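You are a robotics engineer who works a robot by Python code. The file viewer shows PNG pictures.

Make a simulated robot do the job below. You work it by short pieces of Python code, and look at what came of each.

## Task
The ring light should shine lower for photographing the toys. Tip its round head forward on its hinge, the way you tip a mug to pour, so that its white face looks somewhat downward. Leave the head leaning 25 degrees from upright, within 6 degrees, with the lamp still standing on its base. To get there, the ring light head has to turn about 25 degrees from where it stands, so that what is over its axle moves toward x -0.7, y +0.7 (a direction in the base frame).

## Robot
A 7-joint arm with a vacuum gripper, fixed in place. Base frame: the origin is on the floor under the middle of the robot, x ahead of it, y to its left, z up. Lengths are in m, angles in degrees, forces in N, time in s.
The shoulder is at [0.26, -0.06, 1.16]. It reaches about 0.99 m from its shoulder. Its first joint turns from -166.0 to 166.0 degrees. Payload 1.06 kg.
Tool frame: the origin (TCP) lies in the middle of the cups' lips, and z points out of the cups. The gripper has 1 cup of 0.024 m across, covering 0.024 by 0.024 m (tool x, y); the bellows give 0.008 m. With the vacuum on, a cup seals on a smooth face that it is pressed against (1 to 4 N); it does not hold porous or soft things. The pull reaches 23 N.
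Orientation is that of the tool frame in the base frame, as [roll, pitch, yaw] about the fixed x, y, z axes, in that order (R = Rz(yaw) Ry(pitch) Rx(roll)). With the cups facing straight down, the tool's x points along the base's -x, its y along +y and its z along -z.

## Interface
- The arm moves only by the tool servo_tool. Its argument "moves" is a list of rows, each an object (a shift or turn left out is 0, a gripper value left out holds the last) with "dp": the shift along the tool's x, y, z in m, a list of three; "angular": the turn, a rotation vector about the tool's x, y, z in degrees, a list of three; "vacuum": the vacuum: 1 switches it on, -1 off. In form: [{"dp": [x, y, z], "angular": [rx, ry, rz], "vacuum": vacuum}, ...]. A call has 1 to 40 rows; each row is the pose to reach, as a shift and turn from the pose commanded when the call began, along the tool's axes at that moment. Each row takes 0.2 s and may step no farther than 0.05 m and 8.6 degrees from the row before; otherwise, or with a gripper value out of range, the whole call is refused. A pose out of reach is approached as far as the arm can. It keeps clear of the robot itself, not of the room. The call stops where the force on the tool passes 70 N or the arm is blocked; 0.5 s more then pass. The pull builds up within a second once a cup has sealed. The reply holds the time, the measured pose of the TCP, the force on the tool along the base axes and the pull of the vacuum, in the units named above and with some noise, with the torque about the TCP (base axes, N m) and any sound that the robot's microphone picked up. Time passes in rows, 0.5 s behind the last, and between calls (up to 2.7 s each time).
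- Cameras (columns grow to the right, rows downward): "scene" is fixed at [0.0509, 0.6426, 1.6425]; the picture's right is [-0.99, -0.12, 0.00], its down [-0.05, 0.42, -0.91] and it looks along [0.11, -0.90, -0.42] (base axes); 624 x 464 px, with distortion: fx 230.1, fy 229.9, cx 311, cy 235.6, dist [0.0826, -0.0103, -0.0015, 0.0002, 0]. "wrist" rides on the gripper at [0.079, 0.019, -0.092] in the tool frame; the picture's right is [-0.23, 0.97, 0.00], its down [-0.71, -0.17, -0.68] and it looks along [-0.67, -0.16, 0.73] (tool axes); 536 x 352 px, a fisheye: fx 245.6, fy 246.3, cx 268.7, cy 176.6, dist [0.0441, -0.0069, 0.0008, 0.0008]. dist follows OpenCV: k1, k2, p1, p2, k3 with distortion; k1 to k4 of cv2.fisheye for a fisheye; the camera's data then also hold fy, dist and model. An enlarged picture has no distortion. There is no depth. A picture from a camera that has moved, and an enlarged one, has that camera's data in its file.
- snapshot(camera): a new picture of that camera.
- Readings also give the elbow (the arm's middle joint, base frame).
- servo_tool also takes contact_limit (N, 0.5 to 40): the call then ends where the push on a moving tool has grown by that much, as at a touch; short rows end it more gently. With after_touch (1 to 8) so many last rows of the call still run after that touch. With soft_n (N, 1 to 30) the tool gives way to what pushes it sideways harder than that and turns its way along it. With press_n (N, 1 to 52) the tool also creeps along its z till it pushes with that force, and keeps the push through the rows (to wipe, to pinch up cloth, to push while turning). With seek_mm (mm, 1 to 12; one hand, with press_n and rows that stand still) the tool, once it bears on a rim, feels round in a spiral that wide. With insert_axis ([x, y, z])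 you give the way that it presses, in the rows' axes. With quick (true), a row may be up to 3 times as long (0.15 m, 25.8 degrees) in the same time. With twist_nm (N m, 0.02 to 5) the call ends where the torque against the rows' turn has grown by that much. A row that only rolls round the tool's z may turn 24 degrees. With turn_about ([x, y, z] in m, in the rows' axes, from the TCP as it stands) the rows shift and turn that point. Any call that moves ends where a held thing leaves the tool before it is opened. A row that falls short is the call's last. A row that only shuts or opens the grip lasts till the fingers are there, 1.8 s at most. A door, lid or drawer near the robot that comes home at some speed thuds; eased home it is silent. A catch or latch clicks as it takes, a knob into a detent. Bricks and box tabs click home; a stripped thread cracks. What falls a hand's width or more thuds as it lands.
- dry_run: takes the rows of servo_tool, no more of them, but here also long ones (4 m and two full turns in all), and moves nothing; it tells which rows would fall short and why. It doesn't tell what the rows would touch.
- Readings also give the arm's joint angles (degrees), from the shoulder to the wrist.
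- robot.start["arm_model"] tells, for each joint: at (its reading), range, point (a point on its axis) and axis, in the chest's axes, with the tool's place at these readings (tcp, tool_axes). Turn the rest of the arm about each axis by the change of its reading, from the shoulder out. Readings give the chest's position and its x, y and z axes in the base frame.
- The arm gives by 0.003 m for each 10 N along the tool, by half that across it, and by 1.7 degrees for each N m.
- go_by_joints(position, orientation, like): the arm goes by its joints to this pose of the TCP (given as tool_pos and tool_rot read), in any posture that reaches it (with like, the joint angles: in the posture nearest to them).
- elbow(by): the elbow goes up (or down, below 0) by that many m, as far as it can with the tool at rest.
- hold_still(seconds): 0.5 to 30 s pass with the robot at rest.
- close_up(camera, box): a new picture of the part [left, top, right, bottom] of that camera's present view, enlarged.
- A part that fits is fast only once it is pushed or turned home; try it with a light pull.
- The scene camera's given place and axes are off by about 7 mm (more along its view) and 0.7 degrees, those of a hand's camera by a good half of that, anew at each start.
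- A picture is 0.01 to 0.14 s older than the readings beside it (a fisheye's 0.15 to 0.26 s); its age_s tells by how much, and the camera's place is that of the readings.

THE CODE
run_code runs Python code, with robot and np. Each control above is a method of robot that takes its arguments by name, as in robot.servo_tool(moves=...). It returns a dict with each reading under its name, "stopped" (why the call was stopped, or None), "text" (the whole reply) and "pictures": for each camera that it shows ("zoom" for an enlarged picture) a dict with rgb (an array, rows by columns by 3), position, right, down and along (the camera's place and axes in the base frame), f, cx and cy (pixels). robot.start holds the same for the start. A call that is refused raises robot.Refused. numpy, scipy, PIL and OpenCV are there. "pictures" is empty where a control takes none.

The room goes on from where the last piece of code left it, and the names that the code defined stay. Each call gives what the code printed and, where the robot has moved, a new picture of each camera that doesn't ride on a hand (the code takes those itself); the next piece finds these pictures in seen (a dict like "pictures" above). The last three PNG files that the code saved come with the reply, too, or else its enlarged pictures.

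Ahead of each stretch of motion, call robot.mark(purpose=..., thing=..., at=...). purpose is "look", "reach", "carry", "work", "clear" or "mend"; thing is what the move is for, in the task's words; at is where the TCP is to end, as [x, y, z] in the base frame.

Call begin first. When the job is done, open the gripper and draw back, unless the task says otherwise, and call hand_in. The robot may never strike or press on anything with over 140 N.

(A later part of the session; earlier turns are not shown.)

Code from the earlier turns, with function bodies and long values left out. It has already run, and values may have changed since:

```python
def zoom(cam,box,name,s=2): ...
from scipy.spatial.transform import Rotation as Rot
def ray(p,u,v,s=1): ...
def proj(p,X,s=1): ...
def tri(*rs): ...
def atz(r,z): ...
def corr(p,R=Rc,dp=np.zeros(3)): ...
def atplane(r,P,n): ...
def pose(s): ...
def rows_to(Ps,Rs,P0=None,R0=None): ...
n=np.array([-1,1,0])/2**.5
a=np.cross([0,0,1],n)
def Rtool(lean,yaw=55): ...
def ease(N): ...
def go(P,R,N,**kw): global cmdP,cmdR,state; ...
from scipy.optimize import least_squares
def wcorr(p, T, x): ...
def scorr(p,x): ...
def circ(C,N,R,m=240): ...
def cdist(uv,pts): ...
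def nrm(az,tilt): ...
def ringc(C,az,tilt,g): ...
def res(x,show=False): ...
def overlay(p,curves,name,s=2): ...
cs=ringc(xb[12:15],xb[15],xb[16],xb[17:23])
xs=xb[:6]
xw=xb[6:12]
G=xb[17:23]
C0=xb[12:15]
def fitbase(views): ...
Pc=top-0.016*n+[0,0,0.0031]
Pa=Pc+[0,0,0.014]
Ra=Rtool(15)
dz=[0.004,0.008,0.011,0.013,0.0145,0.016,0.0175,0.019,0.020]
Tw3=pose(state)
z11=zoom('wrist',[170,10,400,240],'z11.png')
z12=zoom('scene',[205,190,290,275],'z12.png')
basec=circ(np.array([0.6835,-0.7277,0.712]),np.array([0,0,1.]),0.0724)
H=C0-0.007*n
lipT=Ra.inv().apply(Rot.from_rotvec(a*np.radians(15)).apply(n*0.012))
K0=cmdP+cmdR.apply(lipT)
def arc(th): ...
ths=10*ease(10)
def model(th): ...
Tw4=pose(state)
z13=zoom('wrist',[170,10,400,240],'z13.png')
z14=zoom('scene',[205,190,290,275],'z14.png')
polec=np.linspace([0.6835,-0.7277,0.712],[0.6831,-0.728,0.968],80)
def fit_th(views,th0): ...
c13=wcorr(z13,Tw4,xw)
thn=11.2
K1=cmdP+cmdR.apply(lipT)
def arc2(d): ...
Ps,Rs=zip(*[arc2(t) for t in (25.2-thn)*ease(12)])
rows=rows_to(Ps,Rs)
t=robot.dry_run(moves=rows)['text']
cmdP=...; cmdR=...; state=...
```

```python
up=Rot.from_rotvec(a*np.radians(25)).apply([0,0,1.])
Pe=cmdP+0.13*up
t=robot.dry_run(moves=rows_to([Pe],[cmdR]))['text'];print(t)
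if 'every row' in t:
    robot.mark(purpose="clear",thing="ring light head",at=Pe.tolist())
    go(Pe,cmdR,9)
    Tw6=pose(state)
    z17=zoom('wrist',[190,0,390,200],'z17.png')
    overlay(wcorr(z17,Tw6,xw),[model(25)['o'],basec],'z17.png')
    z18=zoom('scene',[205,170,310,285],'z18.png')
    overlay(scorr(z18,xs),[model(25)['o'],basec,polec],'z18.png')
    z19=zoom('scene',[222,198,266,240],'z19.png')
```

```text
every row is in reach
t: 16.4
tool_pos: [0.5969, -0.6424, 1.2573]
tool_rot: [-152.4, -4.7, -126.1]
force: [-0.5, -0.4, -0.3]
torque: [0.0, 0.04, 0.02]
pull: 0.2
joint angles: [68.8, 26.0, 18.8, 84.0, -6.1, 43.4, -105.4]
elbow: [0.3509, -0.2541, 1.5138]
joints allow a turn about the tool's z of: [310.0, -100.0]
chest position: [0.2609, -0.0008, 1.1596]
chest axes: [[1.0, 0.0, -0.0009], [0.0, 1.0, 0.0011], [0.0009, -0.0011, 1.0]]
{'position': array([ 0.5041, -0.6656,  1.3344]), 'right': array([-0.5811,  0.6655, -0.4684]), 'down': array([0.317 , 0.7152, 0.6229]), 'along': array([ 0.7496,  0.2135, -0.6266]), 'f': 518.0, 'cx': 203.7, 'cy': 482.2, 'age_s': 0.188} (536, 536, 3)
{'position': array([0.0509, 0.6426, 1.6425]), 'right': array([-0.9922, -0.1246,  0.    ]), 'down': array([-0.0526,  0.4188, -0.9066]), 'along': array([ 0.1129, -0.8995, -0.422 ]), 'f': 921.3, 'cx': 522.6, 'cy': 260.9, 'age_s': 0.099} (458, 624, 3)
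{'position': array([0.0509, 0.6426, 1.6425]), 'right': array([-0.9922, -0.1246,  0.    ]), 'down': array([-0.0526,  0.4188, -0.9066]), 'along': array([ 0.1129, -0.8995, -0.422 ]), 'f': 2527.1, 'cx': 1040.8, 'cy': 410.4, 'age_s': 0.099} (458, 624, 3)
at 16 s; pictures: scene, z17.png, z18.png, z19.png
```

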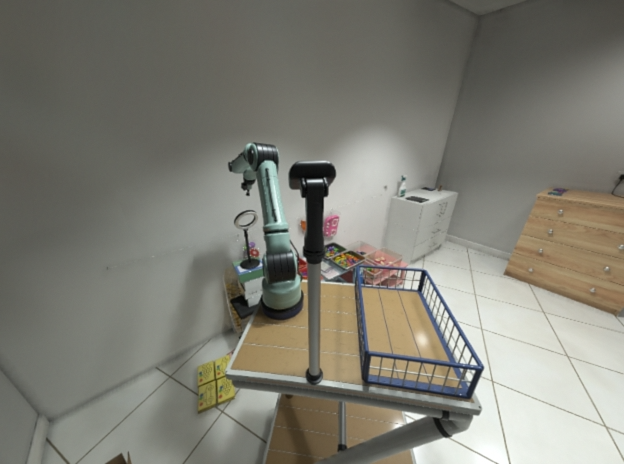

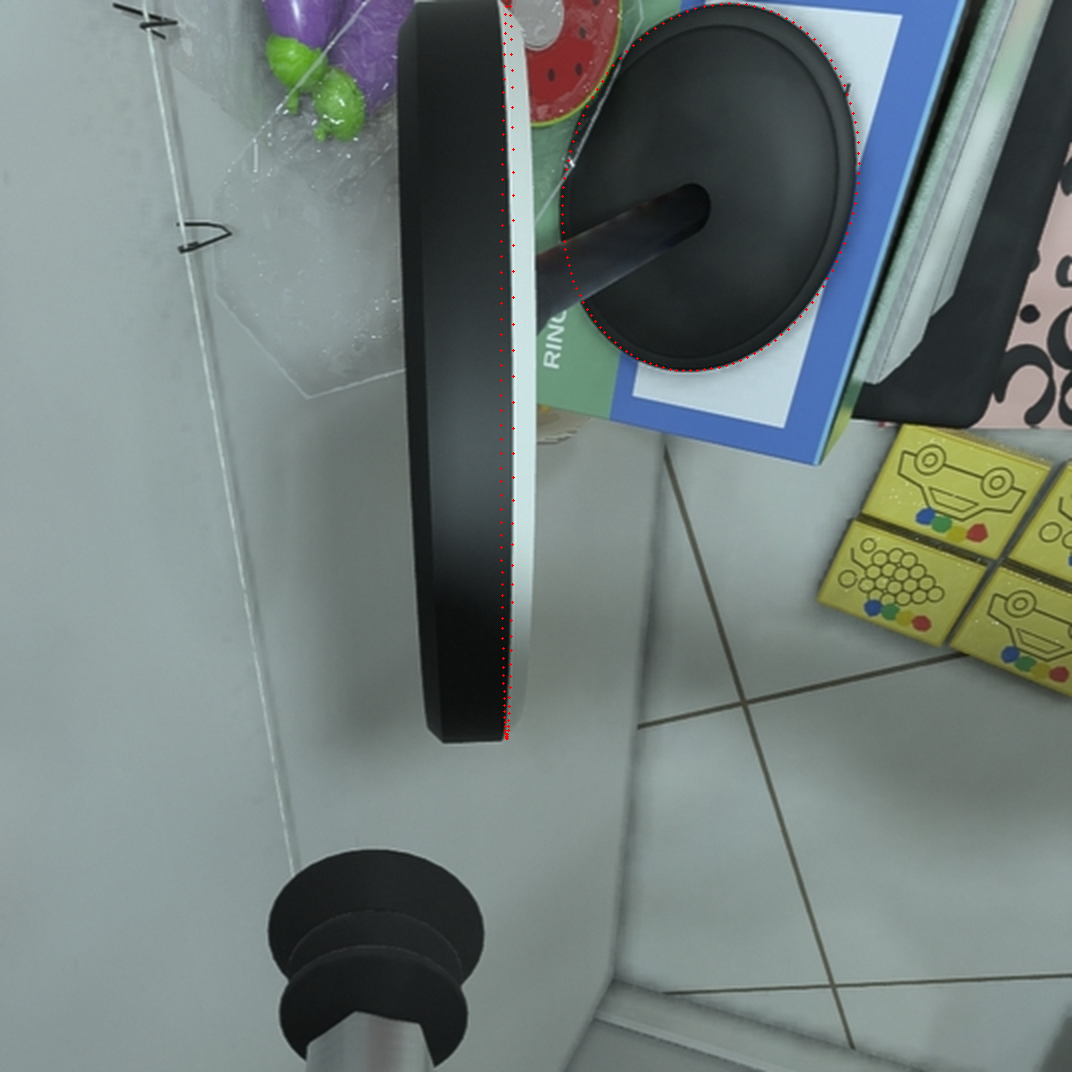

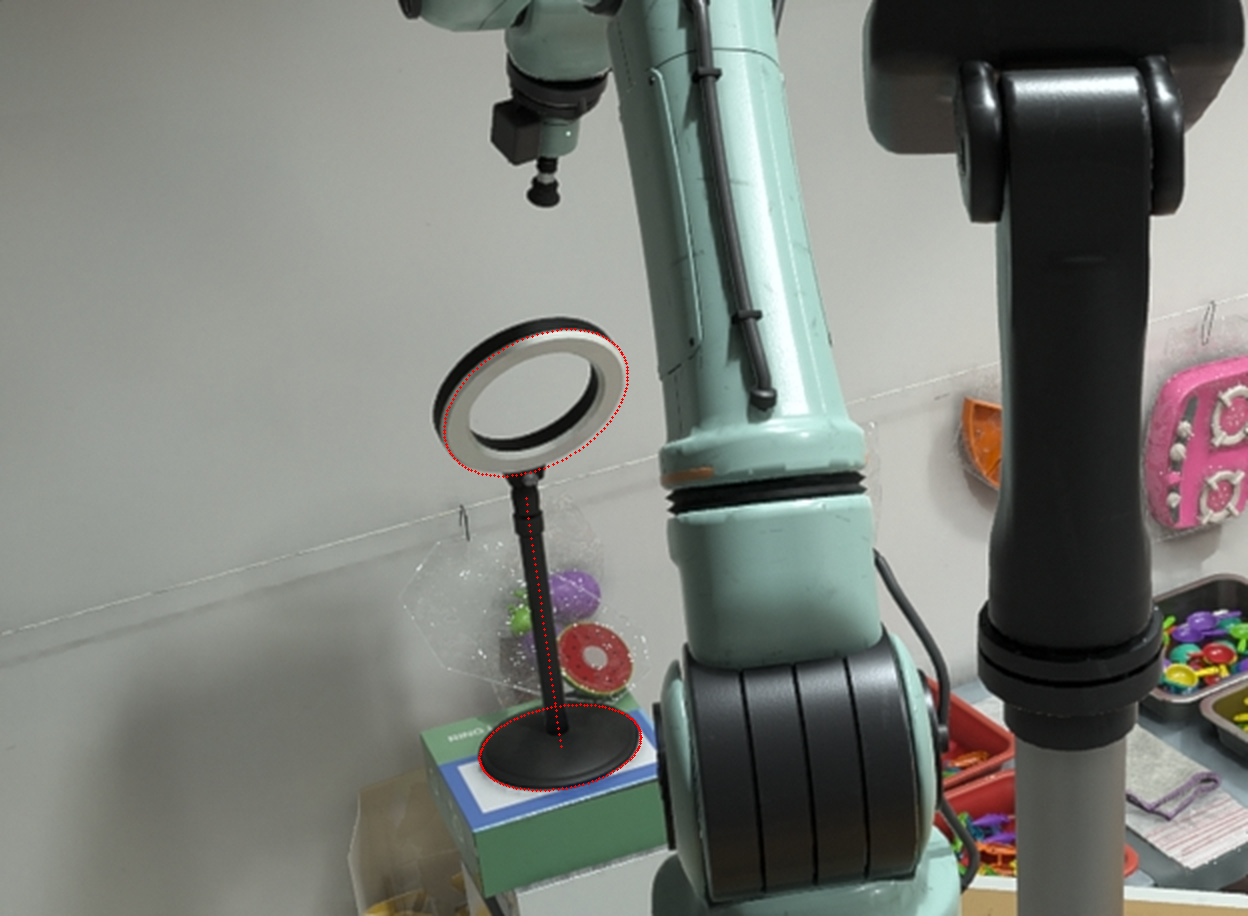

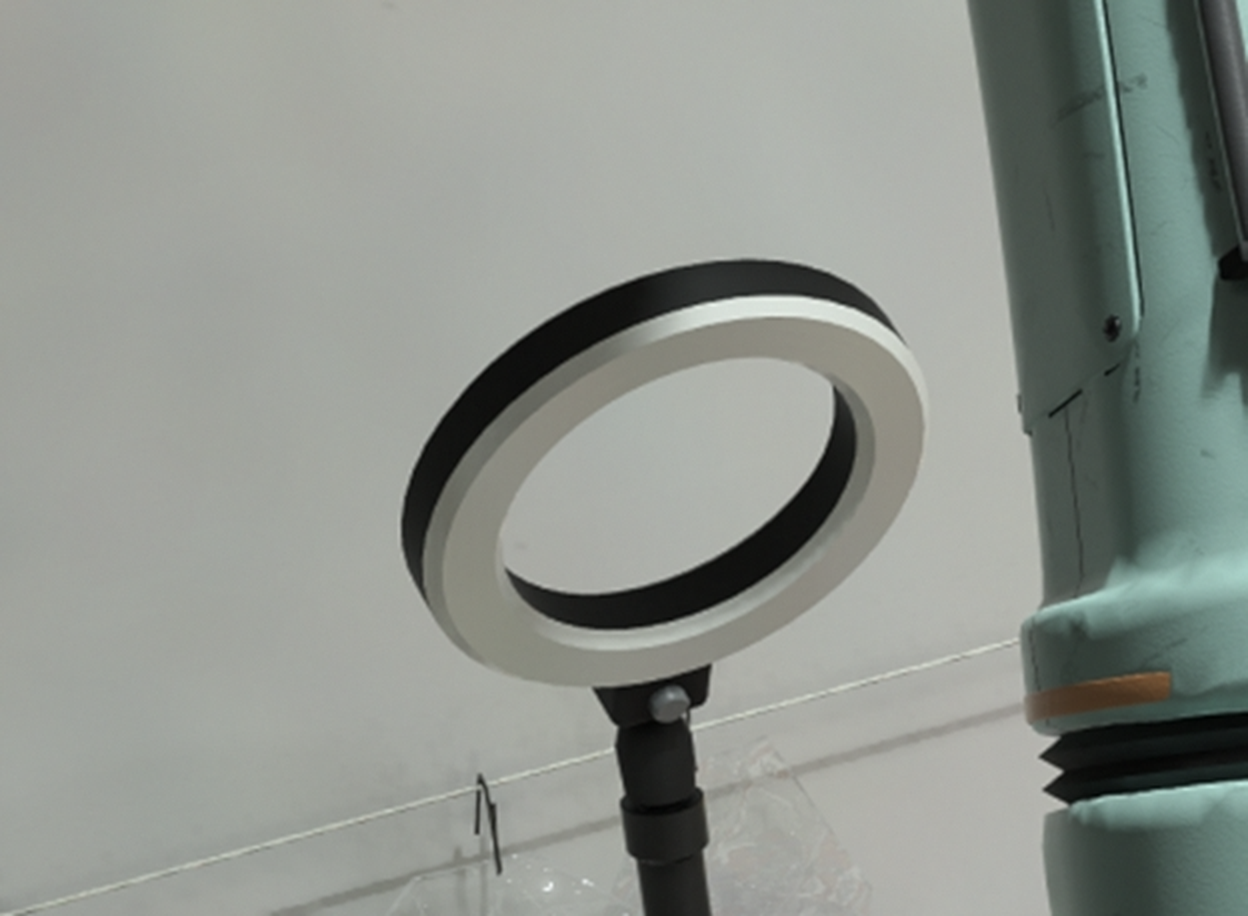

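```python
c19=scorr(z19,xs);c17=wcorr(z17,Tw6,xw)
V=[(c19,'o',[(780,295),(660,316),(540,380),(455,470),(423,565),(870,315)]),(c19,'i',[(610,629),(700,610),(790,550),(845,480),(857,430),(530,605)]),(c19,'ob',[(745,259),(620,284),(500,355),(402,520)]),(c19,'ib',[(595,594),(700,567),(790,500),(834,410)]),(c17,'o',[(505,60),(510,200),(513,400),(511,600)])]
def r(x):
    m=ringc(x[:3],x[3],x[4],G);return np.concatenate([cdist(proj(c,m[k],2),p) for c,k,p in V])
s=least_squares(r,np.r_[H+Rot.from_rotvec(a*np.radians(25.7)).apply(C0-H),135,25.7],x_scale='jac');print(s.x,np.sqrt((s.fun**2).mean()))
print(fit_th(V[:4],25))
```

```text
[  0.6423  -0.6831   1.0724 135.9645  26.7488] 2.789487119743407
(np.float64(24.56284918319693), np.float64(6.376548658989419))
at 16 s; pictures: none, as the robot has not moved
```

Request:
hand_in()

```text
Handed in.
```

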